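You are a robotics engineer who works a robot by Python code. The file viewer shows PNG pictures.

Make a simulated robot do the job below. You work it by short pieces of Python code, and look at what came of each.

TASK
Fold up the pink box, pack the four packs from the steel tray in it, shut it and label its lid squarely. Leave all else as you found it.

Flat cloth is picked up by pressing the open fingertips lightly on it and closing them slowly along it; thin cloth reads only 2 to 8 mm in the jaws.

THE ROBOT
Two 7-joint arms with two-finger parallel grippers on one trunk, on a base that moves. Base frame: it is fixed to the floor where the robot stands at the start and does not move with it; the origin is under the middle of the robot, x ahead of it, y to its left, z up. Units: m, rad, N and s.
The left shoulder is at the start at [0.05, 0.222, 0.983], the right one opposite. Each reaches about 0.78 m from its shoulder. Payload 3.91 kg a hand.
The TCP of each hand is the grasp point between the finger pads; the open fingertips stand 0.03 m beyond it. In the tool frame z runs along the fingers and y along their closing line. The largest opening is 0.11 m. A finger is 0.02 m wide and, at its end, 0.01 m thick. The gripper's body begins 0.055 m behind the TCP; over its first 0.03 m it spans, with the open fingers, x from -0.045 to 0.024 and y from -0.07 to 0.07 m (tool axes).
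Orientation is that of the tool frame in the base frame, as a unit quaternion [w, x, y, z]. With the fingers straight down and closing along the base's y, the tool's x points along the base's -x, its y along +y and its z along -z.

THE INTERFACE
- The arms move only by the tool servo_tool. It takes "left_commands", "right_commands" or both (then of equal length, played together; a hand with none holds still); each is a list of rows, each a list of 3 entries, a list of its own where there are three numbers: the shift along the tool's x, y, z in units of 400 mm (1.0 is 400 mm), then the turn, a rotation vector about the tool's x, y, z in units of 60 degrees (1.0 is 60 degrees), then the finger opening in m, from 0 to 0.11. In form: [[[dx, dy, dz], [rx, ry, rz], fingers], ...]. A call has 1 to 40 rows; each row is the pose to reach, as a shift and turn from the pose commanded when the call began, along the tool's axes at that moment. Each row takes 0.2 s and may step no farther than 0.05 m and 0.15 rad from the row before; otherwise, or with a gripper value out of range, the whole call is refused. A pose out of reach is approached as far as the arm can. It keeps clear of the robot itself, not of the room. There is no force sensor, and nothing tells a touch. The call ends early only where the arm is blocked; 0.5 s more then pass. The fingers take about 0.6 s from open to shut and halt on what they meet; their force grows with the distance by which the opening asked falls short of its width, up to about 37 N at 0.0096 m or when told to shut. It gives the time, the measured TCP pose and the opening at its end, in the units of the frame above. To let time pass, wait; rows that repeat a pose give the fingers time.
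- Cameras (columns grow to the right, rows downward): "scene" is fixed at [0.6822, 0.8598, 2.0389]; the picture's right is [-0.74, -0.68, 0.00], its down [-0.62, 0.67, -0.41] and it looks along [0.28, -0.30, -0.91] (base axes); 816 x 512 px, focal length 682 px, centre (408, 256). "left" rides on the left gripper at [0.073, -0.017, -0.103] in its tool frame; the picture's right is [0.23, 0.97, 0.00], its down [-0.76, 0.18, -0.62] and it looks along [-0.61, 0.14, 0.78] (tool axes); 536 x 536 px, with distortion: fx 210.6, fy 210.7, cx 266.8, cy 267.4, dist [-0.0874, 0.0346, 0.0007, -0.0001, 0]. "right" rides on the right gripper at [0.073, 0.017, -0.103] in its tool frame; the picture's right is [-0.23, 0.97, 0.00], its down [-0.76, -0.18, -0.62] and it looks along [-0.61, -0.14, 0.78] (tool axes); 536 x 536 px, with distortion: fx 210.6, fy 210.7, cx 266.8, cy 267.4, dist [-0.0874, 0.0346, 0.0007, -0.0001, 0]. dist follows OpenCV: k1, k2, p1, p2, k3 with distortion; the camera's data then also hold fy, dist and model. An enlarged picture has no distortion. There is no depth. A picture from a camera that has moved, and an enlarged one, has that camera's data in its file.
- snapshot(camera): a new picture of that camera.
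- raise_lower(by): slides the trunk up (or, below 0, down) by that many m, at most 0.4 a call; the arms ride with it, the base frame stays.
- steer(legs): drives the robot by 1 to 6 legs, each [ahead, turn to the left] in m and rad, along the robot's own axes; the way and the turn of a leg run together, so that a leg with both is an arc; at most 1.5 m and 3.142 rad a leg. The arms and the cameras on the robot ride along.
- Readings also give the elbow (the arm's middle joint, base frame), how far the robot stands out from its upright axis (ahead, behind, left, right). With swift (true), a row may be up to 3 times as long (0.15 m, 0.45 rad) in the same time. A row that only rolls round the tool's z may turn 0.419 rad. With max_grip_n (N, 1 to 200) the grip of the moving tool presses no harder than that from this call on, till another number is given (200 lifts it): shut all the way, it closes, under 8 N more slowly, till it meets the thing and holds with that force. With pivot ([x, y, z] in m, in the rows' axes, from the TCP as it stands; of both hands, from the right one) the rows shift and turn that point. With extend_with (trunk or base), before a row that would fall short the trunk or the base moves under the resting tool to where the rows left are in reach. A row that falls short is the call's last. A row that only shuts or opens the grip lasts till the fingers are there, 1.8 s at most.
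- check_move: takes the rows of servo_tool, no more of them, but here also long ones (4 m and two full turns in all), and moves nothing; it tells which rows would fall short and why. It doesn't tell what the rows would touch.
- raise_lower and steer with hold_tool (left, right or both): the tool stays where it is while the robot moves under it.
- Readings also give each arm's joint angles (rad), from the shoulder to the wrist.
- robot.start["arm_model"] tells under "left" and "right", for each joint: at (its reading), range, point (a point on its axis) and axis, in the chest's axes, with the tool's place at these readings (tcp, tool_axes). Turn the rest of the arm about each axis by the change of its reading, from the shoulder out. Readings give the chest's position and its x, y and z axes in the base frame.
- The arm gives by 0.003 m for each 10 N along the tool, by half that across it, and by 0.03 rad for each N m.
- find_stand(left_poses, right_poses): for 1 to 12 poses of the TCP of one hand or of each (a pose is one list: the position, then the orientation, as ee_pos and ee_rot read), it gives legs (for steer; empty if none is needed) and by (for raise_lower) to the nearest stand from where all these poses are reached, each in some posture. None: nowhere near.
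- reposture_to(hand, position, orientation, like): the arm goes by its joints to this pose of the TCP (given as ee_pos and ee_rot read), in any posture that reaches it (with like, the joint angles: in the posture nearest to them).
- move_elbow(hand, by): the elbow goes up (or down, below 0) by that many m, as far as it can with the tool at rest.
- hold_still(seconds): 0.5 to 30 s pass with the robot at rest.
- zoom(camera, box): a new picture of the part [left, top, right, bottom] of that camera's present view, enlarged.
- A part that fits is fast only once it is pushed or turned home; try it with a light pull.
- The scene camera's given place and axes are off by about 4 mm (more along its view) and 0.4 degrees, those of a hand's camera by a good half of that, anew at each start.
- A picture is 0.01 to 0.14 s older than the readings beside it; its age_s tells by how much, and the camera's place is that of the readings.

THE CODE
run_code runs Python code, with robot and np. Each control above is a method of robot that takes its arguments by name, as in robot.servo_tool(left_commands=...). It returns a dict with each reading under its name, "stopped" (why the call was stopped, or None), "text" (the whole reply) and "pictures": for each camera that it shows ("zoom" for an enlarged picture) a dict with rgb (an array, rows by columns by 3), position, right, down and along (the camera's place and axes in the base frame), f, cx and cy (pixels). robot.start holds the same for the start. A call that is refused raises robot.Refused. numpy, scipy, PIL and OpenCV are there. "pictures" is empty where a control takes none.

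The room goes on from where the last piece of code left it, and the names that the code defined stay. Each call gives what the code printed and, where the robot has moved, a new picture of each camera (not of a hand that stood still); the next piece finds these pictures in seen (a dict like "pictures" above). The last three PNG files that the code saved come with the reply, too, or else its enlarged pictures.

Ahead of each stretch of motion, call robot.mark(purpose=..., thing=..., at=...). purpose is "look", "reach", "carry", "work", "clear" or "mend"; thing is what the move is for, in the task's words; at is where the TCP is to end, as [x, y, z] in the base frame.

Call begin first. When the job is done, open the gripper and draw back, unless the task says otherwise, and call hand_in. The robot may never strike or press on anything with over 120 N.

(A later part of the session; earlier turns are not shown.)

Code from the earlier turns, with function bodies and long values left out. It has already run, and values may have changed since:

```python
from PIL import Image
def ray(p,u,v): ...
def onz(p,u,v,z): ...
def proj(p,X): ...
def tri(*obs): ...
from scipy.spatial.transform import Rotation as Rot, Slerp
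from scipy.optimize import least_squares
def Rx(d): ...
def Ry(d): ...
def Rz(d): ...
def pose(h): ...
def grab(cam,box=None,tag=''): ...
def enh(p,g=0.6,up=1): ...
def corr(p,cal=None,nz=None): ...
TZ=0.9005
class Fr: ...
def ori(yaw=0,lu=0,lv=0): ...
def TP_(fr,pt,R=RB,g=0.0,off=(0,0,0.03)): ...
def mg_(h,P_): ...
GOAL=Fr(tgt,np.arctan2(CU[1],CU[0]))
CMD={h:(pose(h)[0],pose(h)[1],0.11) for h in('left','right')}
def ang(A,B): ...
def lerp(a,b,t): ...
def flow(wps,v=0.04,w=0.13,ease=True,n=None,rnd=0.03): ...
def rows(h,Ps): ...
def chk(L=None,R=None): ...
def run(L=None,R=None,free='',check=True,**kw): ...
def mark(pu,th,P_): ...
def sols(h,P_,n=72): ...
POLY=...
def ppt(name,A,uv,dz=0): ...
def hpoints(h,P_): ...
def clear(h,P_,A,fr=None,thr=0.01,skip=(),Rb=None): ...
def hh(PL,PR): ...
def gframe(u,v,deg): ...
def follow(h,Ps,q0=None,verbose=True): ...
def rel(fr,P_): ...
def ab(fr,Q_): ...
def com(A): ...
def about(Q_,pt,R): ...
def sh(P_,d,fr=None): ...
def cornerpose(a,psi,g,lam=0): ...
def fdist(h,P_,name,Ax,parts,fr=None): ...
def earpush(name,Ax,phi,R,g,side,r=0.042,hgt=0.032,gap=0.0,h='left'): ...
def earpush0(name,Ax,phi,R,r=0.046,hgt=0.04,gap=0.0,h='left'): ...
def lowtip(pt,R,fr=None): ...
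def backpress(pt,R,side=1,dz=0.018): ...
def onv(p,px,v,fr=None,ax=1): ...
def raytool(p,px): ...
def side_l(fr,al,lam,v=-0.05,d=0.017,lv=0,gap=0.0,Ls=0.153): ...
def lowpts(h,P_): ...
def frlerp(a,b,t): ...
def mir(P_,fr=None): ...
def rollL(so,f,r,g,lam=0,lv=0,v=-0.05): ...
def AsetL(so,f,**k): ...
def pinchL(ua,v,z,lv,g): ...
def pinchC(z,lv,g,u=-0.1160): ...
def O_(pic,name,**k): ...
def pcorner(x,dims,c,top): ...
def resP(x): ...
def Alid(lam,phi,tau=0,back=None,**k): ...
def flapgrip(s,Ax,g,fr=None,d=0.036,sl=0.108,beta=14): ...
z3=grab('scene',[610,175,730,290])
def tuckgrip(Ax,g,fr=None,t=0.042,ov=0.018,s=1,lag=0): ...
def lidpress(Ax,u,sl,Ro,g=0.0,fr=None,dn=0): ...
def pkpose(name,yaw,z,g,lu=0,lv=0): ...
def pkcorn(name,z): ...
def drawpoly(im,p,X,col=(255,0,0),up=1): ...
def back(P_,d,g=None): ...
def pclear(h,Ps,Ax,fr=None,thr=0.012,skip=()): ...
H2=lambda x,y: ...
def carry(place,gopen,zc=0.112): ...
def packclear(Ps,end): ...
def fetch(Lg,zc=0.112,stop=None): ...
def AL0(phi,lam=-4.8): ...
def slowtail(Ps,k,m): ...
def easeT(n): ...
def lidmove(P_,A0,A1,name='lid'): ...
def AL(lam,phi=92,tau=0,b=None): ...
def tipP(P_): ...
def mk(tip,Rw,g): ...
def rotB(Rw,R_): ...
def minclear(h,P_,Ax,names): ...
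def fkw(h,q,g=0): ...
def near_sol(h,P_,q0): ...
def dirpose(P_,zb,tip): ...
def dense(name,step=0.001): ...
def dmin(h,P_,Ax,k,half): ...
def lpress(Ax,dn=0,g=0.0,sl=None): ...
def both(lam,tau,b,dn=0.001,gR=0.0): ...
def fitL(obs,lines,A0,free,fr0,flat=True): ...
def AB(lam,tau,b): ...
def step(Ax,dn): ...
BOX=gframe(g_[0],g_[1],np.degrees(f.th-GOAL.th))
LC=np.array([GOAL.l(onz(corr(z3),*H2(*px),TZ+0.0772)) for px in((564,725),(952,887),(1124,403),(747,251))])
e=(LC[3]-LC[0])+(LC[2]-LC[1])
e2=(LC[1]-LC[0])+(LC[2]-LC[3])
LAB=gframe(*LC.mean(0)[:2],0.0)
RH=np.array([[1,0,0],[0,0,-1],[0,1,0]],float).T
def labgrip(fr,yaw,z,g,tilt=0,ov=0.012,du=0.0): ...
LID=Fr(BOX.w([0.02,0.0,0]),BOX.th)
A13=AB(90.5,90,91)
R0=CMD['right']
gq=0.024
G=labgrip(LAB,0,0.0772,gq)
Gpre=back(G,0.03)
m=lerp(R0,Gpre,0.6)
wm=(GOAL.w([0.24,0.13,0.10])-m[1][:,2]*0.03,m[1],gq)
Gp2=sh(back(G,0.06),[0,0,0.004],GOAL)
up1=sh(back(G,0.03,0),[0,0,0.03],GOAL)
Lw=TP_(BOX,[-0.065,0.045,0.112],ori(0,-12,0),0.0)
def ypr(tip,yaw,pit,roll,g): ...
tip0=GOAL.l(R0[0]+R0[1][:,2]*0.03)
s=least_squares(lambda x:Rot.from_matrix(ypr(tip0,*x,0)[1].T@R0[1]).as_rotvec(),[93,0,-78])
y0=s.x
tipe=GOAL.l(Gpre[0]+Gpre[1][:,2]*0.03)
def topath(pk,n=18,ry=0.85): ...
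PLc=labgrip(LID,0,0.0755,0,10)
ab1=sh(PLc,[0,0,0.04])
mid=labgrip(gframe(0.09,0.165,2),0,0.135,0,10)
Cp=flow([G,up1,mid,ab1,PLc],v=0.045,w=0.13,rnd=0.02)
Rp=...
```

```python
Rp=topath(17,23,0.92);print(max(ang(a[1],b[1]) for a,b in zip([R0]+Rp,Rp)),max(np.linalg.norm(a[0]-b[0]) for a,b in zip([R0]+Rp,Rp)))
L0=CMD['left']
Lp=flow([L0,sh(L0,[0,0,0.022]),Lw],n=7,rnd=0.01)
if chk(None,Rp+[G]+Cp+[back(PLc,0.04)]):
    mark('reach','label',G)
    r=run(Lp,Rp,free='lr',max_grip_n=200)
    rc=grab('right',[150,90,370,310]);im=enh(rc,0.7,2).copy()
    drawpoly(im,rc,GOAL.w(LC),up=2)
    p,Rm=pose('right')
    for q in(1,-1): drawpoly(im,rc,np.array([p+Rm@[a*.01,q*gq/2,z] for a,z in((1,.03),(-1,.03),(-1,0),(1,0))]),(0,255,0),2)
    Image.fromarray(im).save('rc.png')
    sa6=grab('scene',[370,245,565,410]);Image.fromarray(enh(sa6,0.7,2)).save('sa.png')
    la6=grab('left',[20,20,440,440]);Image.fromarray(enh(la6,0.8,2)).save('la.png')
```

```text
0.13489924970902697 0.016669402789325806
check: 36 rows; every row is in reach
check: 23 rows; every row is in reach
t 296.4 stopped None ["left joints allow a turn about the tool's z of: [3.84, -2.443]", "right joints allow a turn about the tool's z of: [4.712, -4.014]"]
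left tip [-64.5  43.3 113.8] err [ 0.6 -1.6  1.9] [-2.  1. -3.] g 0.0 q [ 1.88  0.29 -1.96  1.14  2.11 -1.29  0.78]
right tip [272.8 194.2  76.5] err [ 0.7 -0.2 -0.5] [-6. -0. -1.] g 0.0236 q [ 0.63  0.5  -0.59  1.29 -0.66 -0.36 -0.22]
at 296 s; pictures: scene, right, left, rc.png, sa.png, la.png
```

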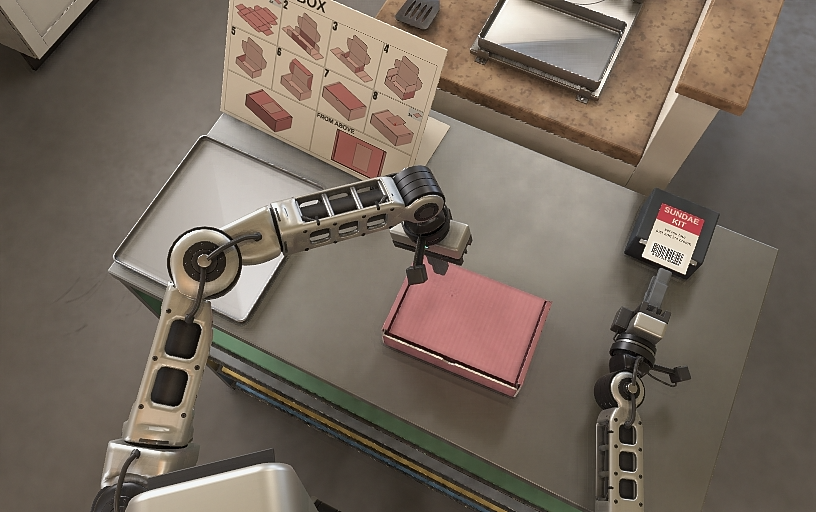

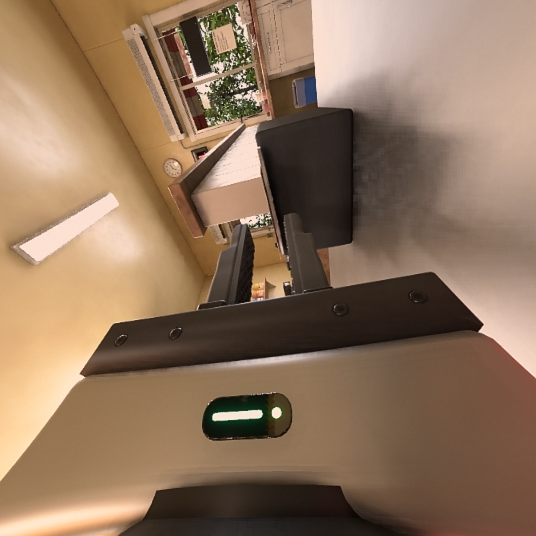

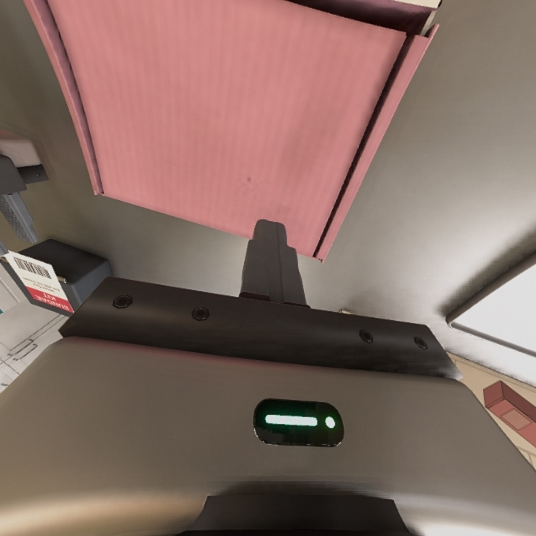

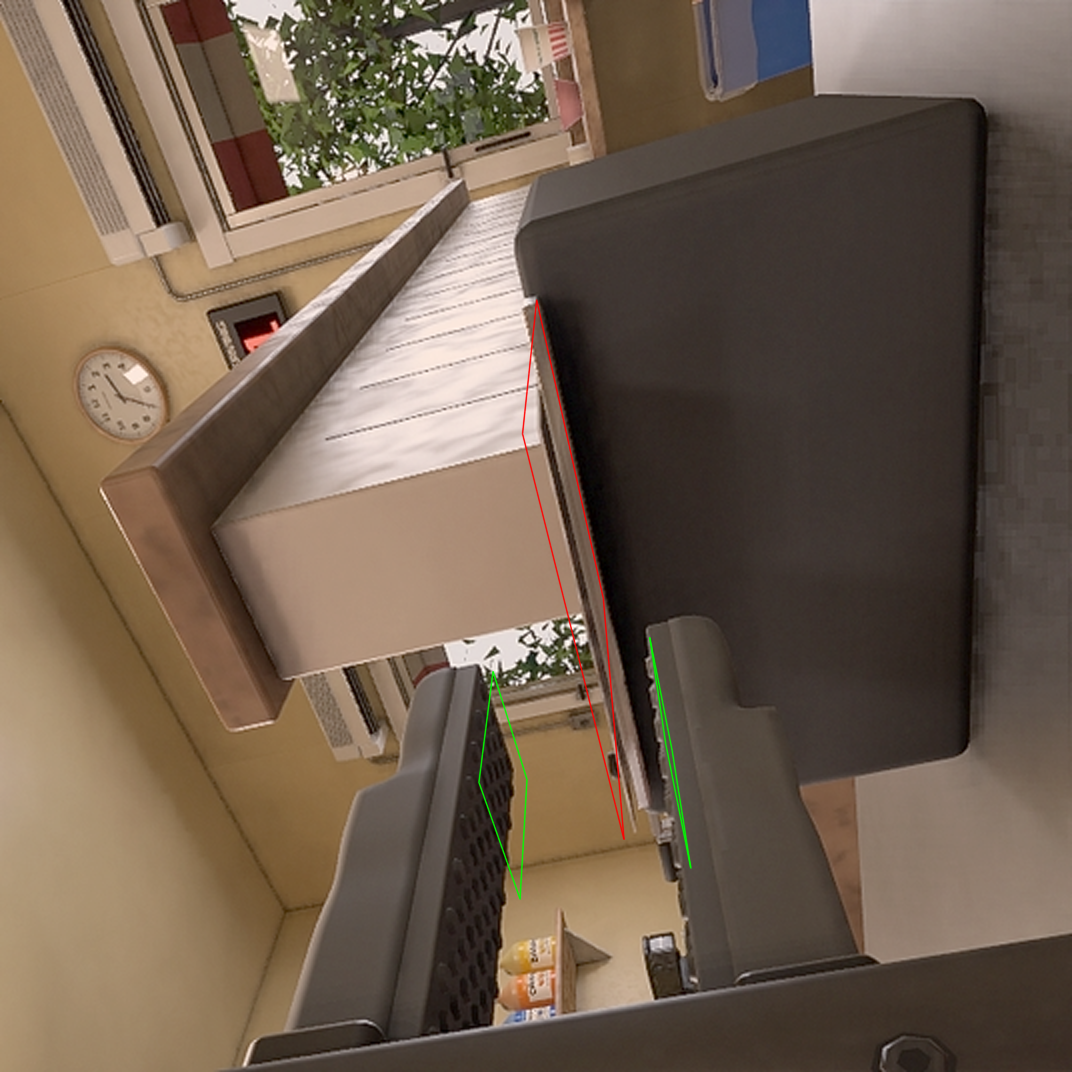

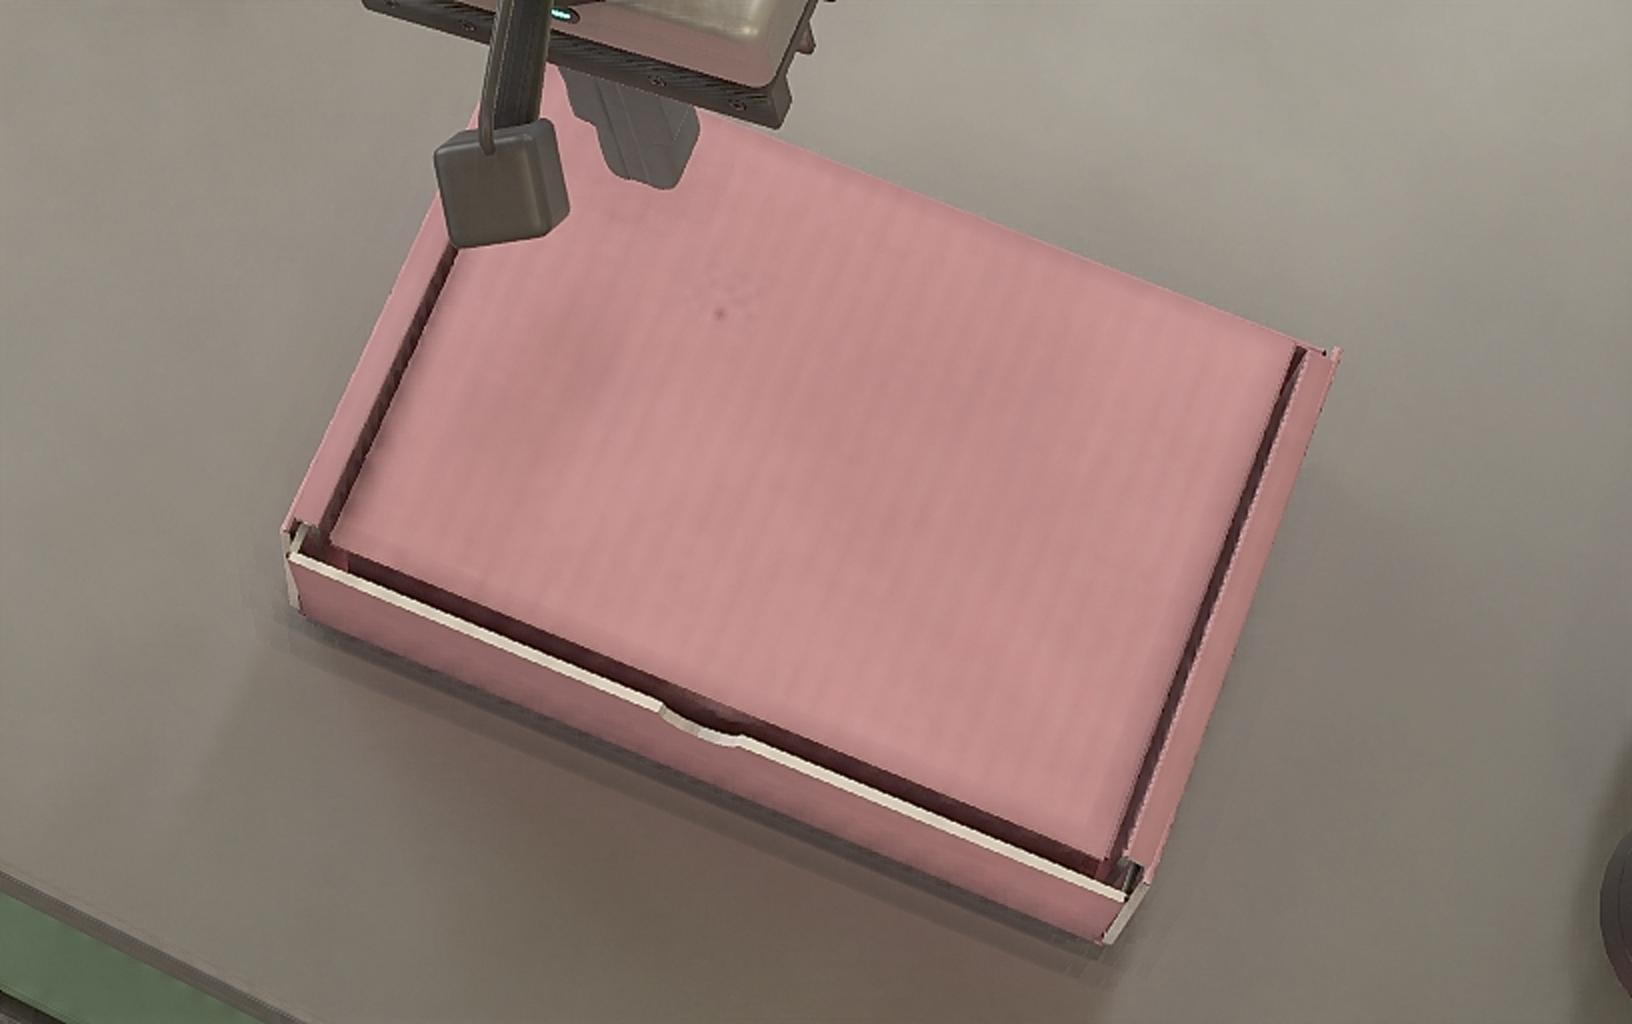

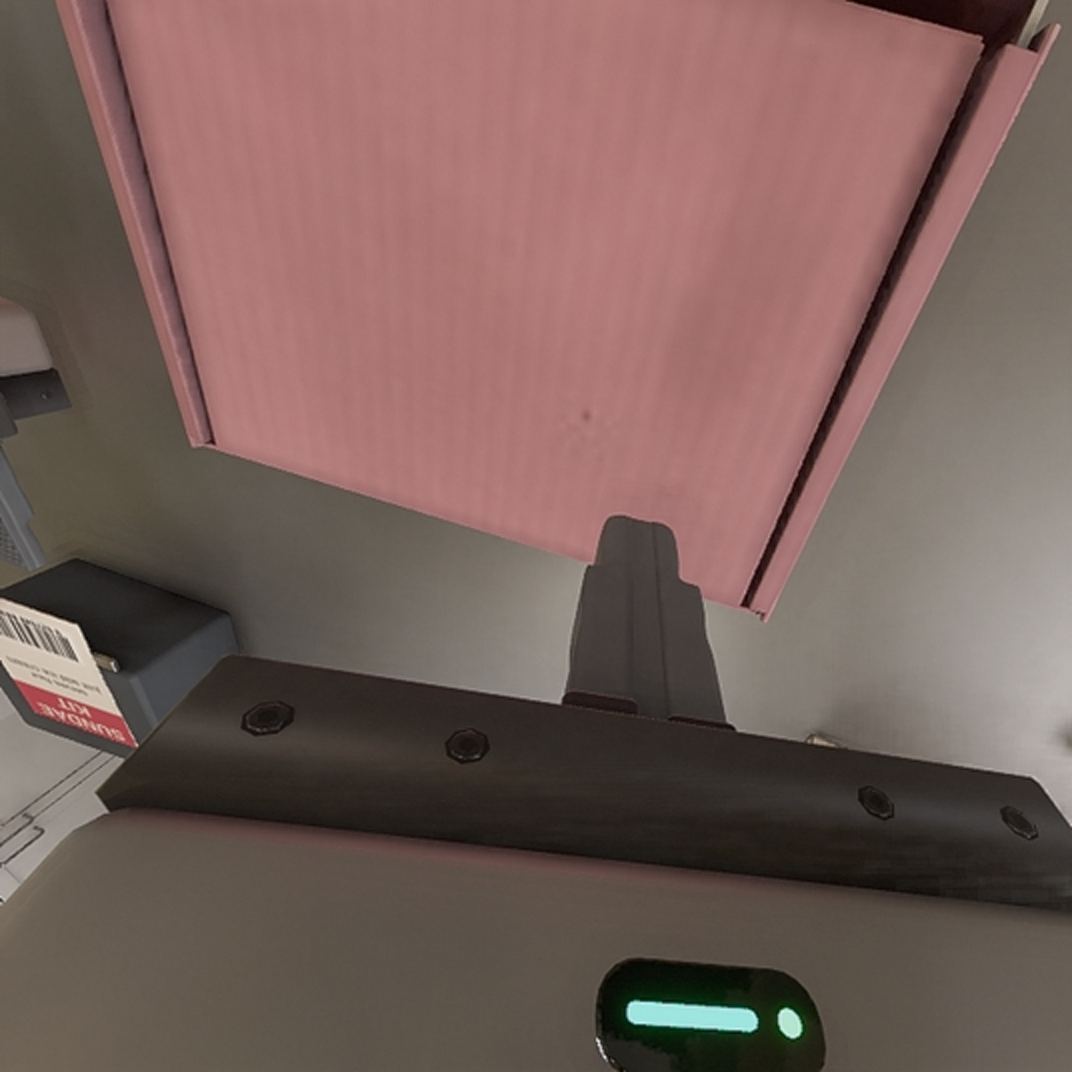

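```python
rd=grab('right',[225,140,335,275]);im=enh(rd,0.55,2).copy()
Image.fromarray(im).save('rd.png')
print(rd['f'],proj(corr(rd),GOAL.w(LC))*2)
p,Rm=pose('right');print(GOAL.l(p+Rm[:,2]*.03))
for q in(1,-1): print(q,proj(corr(rd),np.array([p+Rm@[a*.01,q*0.0118,z] for a,z in((1,.03),(-1,.03))]))*2)
```

```text
807.1 [[519.80178387 964.61875518]
 [350.8626376  289.05464684]
 [374.40203975  66.48190226]
 [485.38187522 563.08059166]]
[0.26447324 0.26619686 0.07652601]
1 [[560.46424407 628.84133752]
 [597.89119139 816.97978645]]
-1 [[303.79979128 684.54997228]
 [360.22141339 864.41741305]]
at 296 s; pictures: rd.png
```

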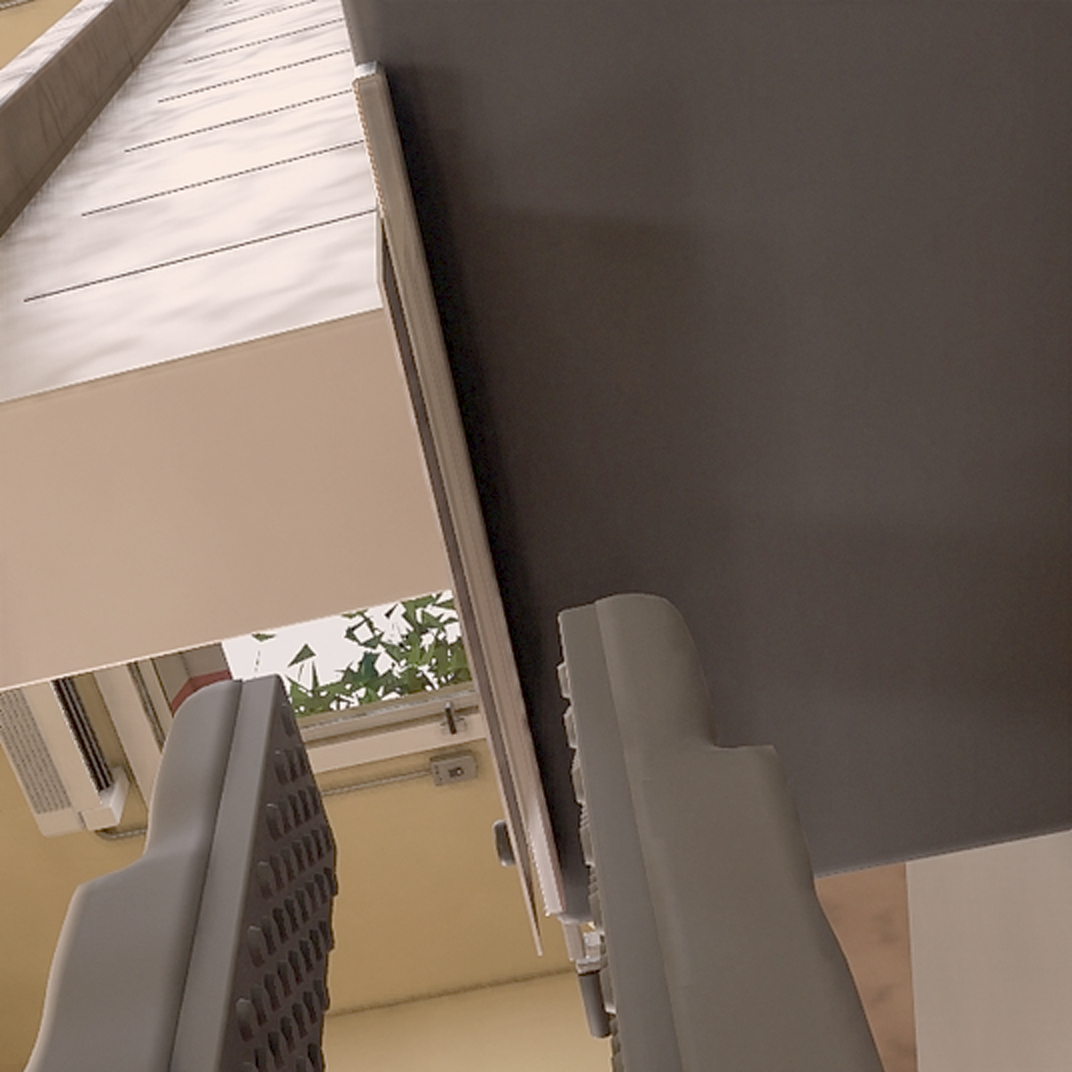

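```python
LZ=0.0744
LC=np.array([GOAL.l(onz(corr(z3),*H2(*px),TZ+LZ+0.0005)) for px in((564,725),(952,887),(1124,403),(747,251))]);LAB=gframe(*LC.mean(0)[:2],0.0);print(LC.mean(0))
G=labgrip(LAB,0,LZ,gq,ov=0.013)
Rp=flow([CMD['right'],G],n=5)+[G[:2]+(0.0,)]*3
mark('reach','label',G)
r=run(None,Rp,max_grip_n=25)
re=grab('right',[215,130,335,275]);Image.fromarray(enh(re,0.55,2)).save('rd.png')
z5=grab('scene',[610,175,730,290]);Image.fromarray(enh(z5,0.8,2)).save('z5.png')
```

```text
[0.26411223 0.34279886 0.0749    ]
check: 8 rows; every row is in reach
t 299.0 stopped None ["right joints allow a turn about the tool's z of: [5.585, -4.189]"]
left tip [-64.5  43.2 113.8] err [ 0.4 -1.2  1.2] [-2.  1. -2.] g 0.0 q [ 1.88  0.29 -1.96  1.14  2.11 -1.29  0.78]
right tip [274.2 227.6  75.3] err [-0.   0.8  0.8] [ 3.  1. -1.] g 0.0001 q [ 0.71  0.38 -0.51  1.08 -0.8  -0.24 -0.18]
at 299 s; pictures: scene, right, rd.png, z5.png
```

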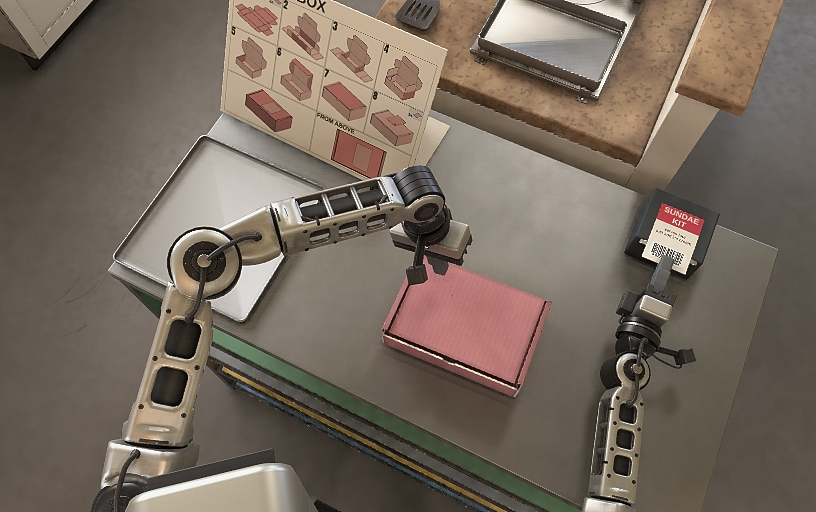

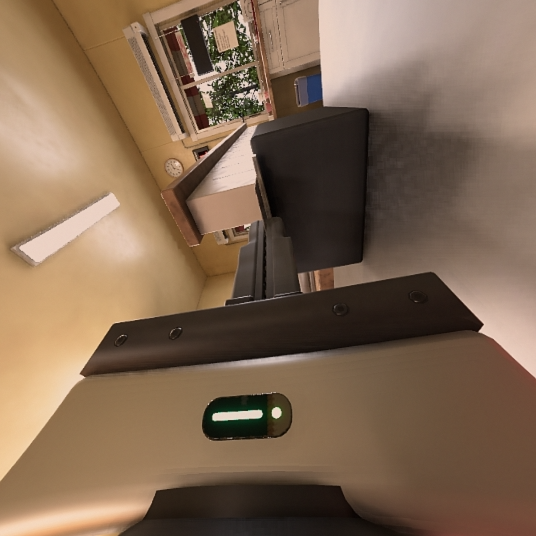

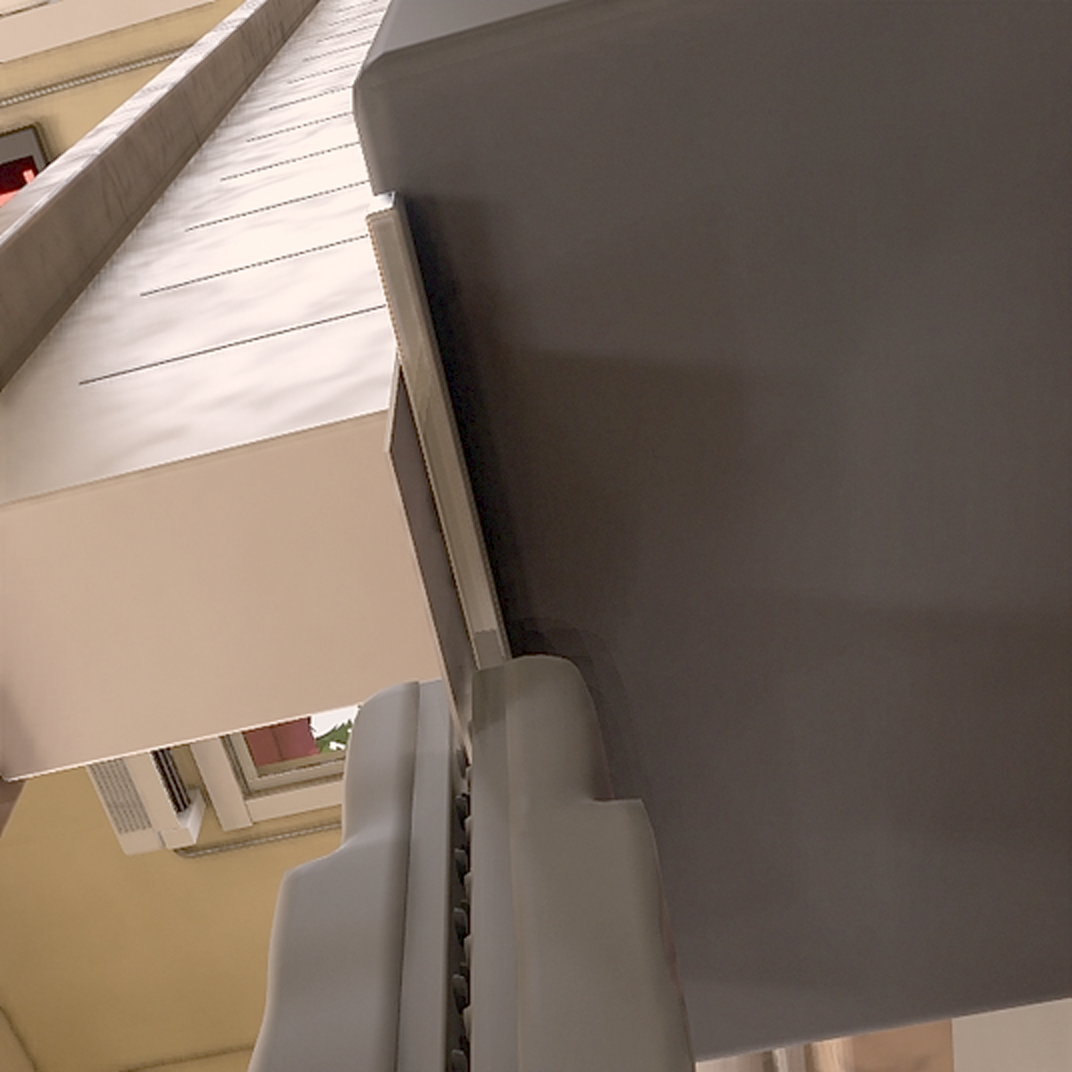

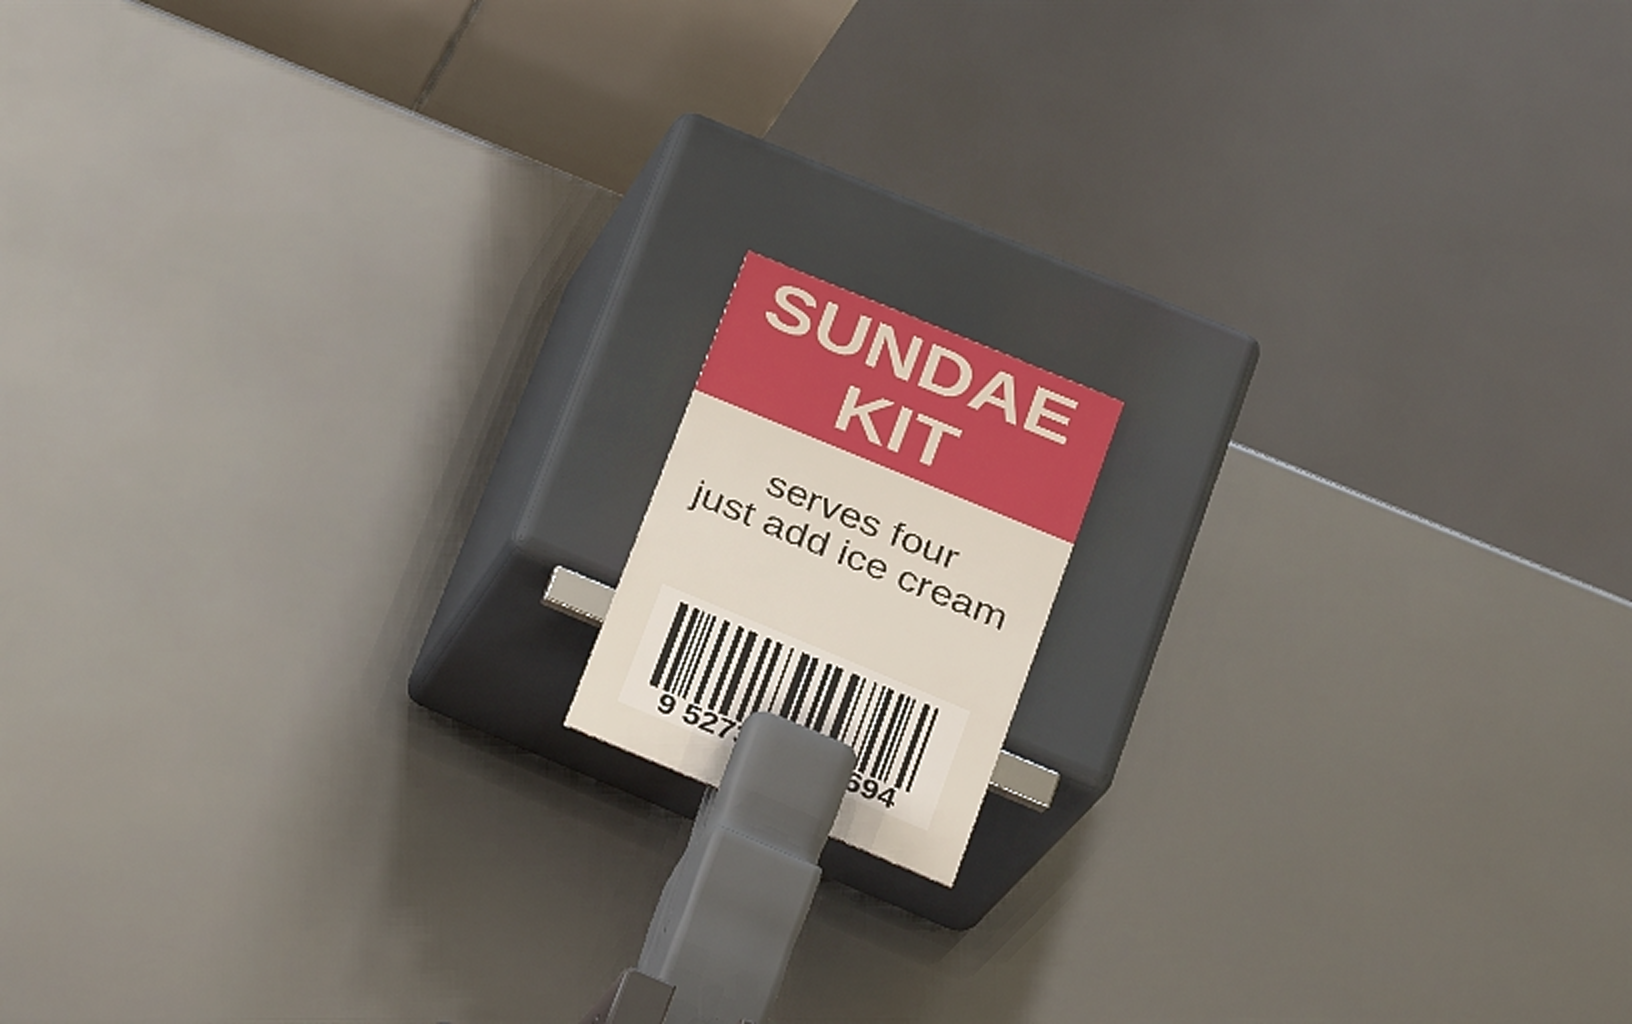

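```python
G0=CMD['right'];pg,Rg=pose('right')
LinH=(Rg.T@(GOAL.w(LC)-pg).T).T;print((LinH*1000).round(1))
up1=sh(G0,[-0.004,-0.022,0.036],GOAL)
Rp=flow([G0,up1],n=7)
mark('carry','label',up1)
r=run(None,Rp,max_grip_n=25)
rf=grab('right',[190,80,370,275]);Image.fromarray(enh(rf,0.6,2)).save('rd.png')
z6=grab('scene',[600,170,740,300]);Image.fromarray(enh(z6,0.8,2)).save('z5.png')
```

```text
[[-38.4   0.4  15.8]
 [ 38.2   0.3  16. ]
 [ 38.5   0.7 130.6]
 [-38.2   0.7 130.6]]
check: 7 rows; every row is in reach
t 300.7 stopped None ["right joints allow a turn about the tool's z of: [4.189, -4.014]"]
left tip [-64.4  43.3 113.9] err [ 0.5 -1.1  1.3] [-2.  1. -2.] g 0.0 q [ 1.88  0.29 -1.96  1.14  2.11 -1.29  0.78]
right tip [270.8 206.1 111. ] err [1.7 1.  0.5] [ 4.  4. -3.] g 0.0001 q [ 0.72  0.54 -0.66  1.31 -0.52 -0.41 -0.28]
at 301 s; pictures: scene, right, rd.png, z5.png
```

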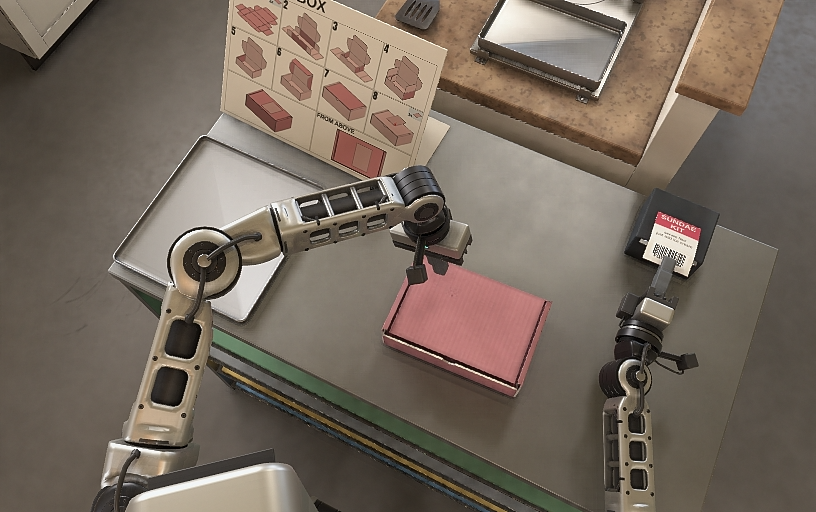

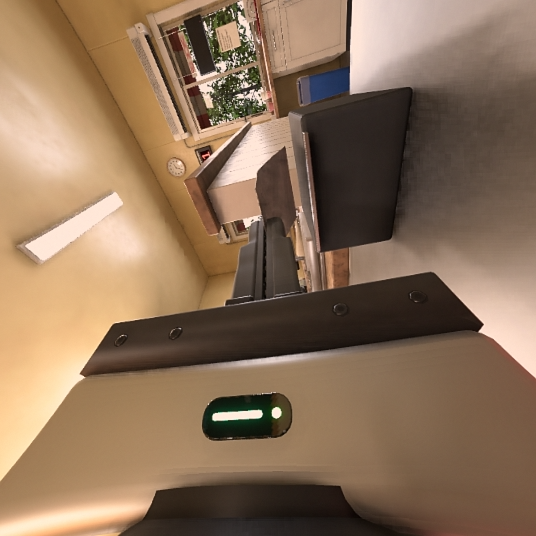

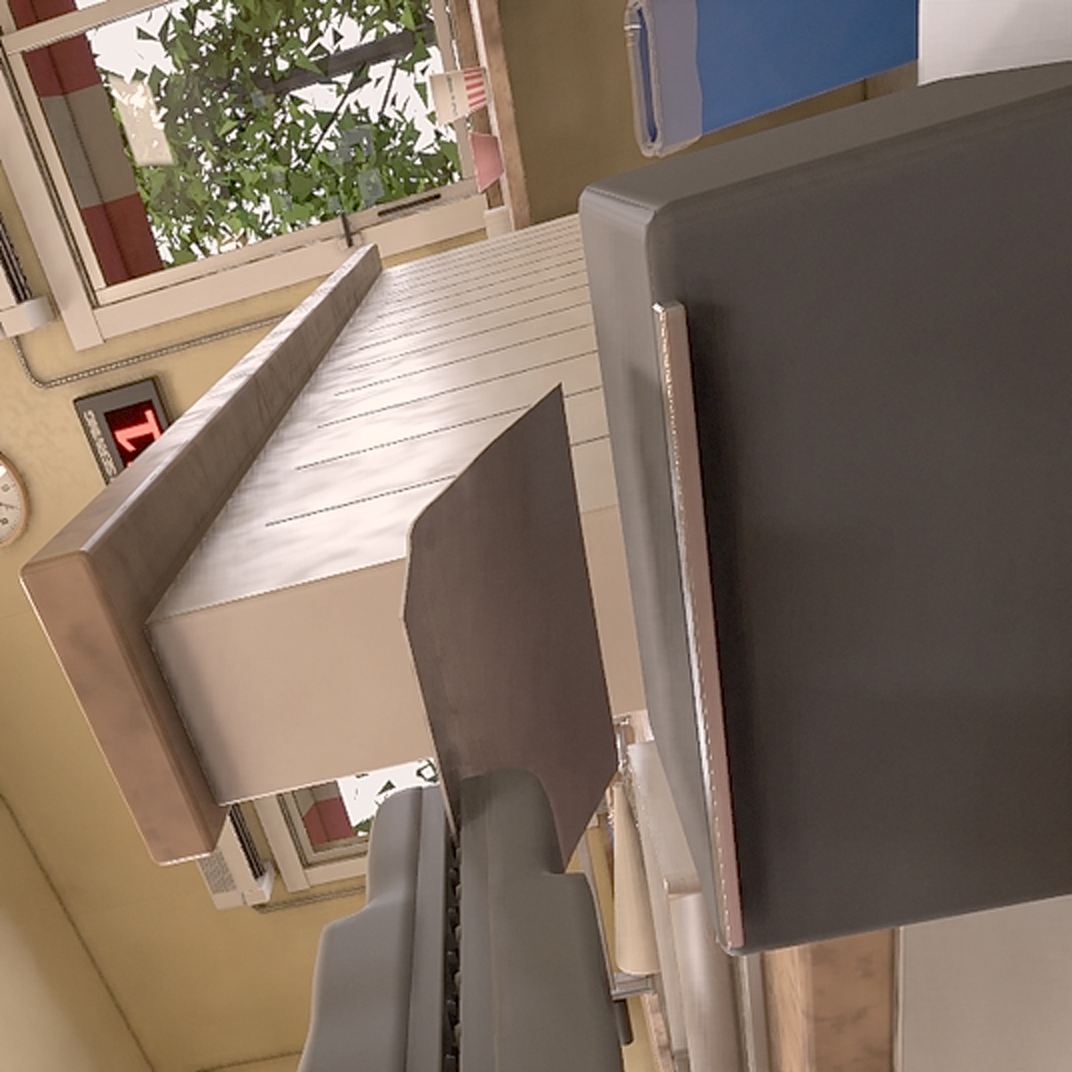

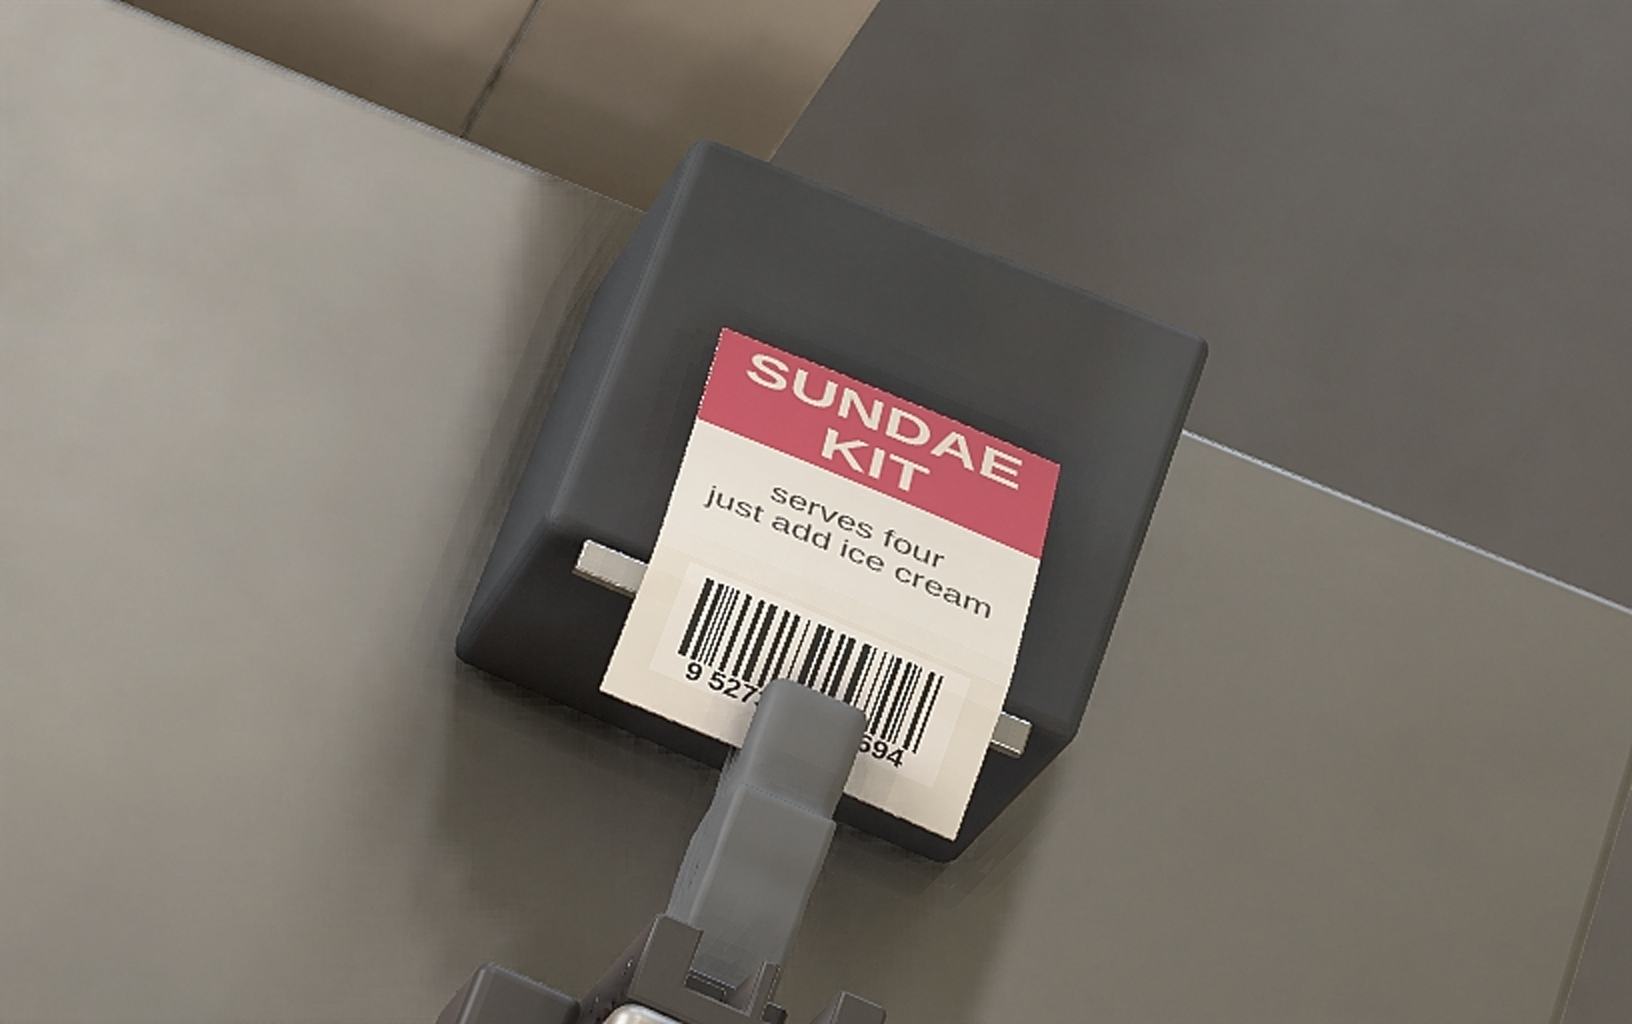

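```python
pg,Rg=pose('right');c=corr(rf)
def intool(px,x):
    o,d=ray(c,*H2(*px));o=Rg.T@(o-pg);d=Rg.T@d;return o+d*(x-o[0])/d[0]
for nm,px,x in(('near R',(402,615),.0382),('h1 R',(411,525),.0382),('h2 R',(487,448),.0382),('far R',(561,383),.0382),('far L',(617,765),-.0382)): print(nm,(intool(px,x)*1000).round(1))
for nm,px,px2 in(('near R',(402,615),(956,839)),('far R',(561,383),(1059,466)),('far L',(617,765),(721,328))):
    X,e=tri((c,*H2(*px)),(corr(z6),*H2(*px2)));print(nm,((X-pg)@Rg*1000).round(1),np.round(np.array(e)*1000,1))
for px in((600,690),(956,839)): print((((onz(corr(z6),*H2(*px),pg[2])-pg)@Rg)*1000).round(1))
obs=[('front',(-0.116,-0.1505),0,sa6,H2(291,556)),('front',(0.116,-0.1505),0,sa6,H2(1123,899)),('soL',(-0.193,-0.078),0,sa6,H2(283,531)),('soR',(0.193,-0.078),0,sa6,H2(1146,879)),
('soL',(-0.119,-0.078),0,sa6,H2(295,608)),('soR',(0.119,-0.078),0,sa6,H2(1106,943)),('soR',(0.193,0.078),0,sa6,H2(1337,351)),('lid',(-0.108,0.2995),-0.0015,sa6,H2(331,541)),('lid',(0.108,0.2995),-0.0015,sa6,H2(1111,858)),('lid',(0.108,0.15),0,sa6,H2(1297,347)),
('lid',(-0.108,0.2995),-0.0015,la6,H2(979,40)),('soL',(-0.193,-0.078),0,la6,H2(1057,27)),('soL',(-0.193,0.078),0,la6,H2(765,618)),('soR',(0.193,0.078),0,la6,H2(193,445)),('lid',(-0.108,0.15),0,la6,H2(748,606)),('lid',(0.108,0.15),0,la6,H2(214,443))]
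f,Ax=fitL(obs,[],A13,['front','back','lid'],BOX)
print((BOX.l(f.w(ppt('lid',Ax,POLY['lid'],-0.0015)))*1000).round(1))
```

```text
near R [38.2 -0.7 14.3]
h1 R [38.2 -1.  50.2]
h2 R [38.2 10.  84.7]
far R [ 38.2  24.4 122.4]
far L [-38.2  23.9 124.2]
near R [37.5 -0.8 15.6] [0.3 0.3]
far R [ 37.4  24.7 125. ] [0.4 0.4]
far L [-39.1  24.2 124.7] [0.6 0.6]
[-39.3   0.2  15.5]
[37.3 -0.1 15.9]
res [1.2 0.9 0.5 0.7 1.3 0.9 0.9 0.7 1.1 1.1 0.2 1.7 1.5 0.4 4.1 1.2] []
GOAL [ 2.4 57.2  0.2] yaw 3.2 roll 0.0 pitch 0.0 {'front': 84.7, 'back': 91.9, 'lid': 89.7}
[[-108.3   73.9   75.6]
 [ 107.7   74.3   75.7]
 [ 108.   -75.1   71.3]
 [-108.   -75.6   71.3]]
at 301 s; pictures: none, as the robot has not moved
```

```python
BOX=gframe(0.0024,0.0572,3.2);A13=Ax
def labpose(v1,z1,tilt,g=0.0,u=0.020):
    """first hinge of the label at (u,v1,z1) in the box frame"""
    return TP_(BOX,[u,v1,z1],Rx(-tilt)@RH,g,off=(-0.0009,0,0.0538))
Pa=labpose(-0.015,0.108,0)
R0=CMD['right']
wA=labpose(0.165,0.150,0,u=0.19);wB=labpose(0.0,0.150,0,u=0.035);wC=labpose(-0.015,0.135,0)
Cp=flow([R0,wA,wB,wC,Pa],v=0.03,w=0.1,rnd=0.018);Cp=slowtail(Cp,2,3)
pclear('right',Cp,A13,thr=0.018);print(min(hh(CMD['left'],P_) for P_ in Cp))
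Pb=labpose(-0.018,0.0868,8)
print(clear('right',Pb,A13,BOX,0.012))
if chk(None,Cp+[Pb,back(Pb,0.045)]):
    mark('carry','label',Pb)
    r=run(None,Cp,free='r',max_grip_n=25)
    sa7=grab('scene',[370,245,565,410]);Image.fromarray(enh(sa7,0.7,2)).save('sa.png')
    la7=grab('left',[20,0,420,400]);Image.fromarray(enh(la7,0.8,2)).save('la.png')
    ra7=grab('right',[190,60,400,275]);Image.fromarray(enh(ra7,0.6,2)).save('ra.png')
```

```text
right 6 ['soR/body:17', 'soR/body2:17', 'spR/body:17', 'spR/body2:17', 'siR/body:17', 'siR/body2:17']
right 7 ['soR/body:17', 'soR/body2:17', 'spR/body:17', 'spR/body2:17', 'siR/body:17', 'siR/body2:17']
right 8 ['soR/body:18', 'soR/body2:17', 'spR/body:17', 'spR/body2:17', 'siR/body:17', 'siR/body2:17']
right 14 ['front/fin+:15']
86
['front/fin+:3', 'lid/tip+:8', 'lid/fin+:6', 'tuck/fin+:6']
check: 17 rows; every row is in reach
check: 15 rows; every row is in reach
t 304.2 stopped None ["right joints allow a turn about the tool's z of: [1.571, -4.189]"]
left tip [-64.1  43.7 113.9] err [ 0.5 -1.1  1.3] [-2.  1. -2.] g 0.0 q [ 1.88  0.29 -1.96  1.14  2.11 -1.29  0.78]
right tip [ 22.4 -38.  107.5] err [ 1.5  0.8 -0.5] [ 0.  3. -1.] g 0.0001 q [ 0.36  0.32 -1.09  2.12 -0.92 -1.25 -0.41]
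at 304 s; pictures: scene, right, sa.png, la.png, ra.png
```

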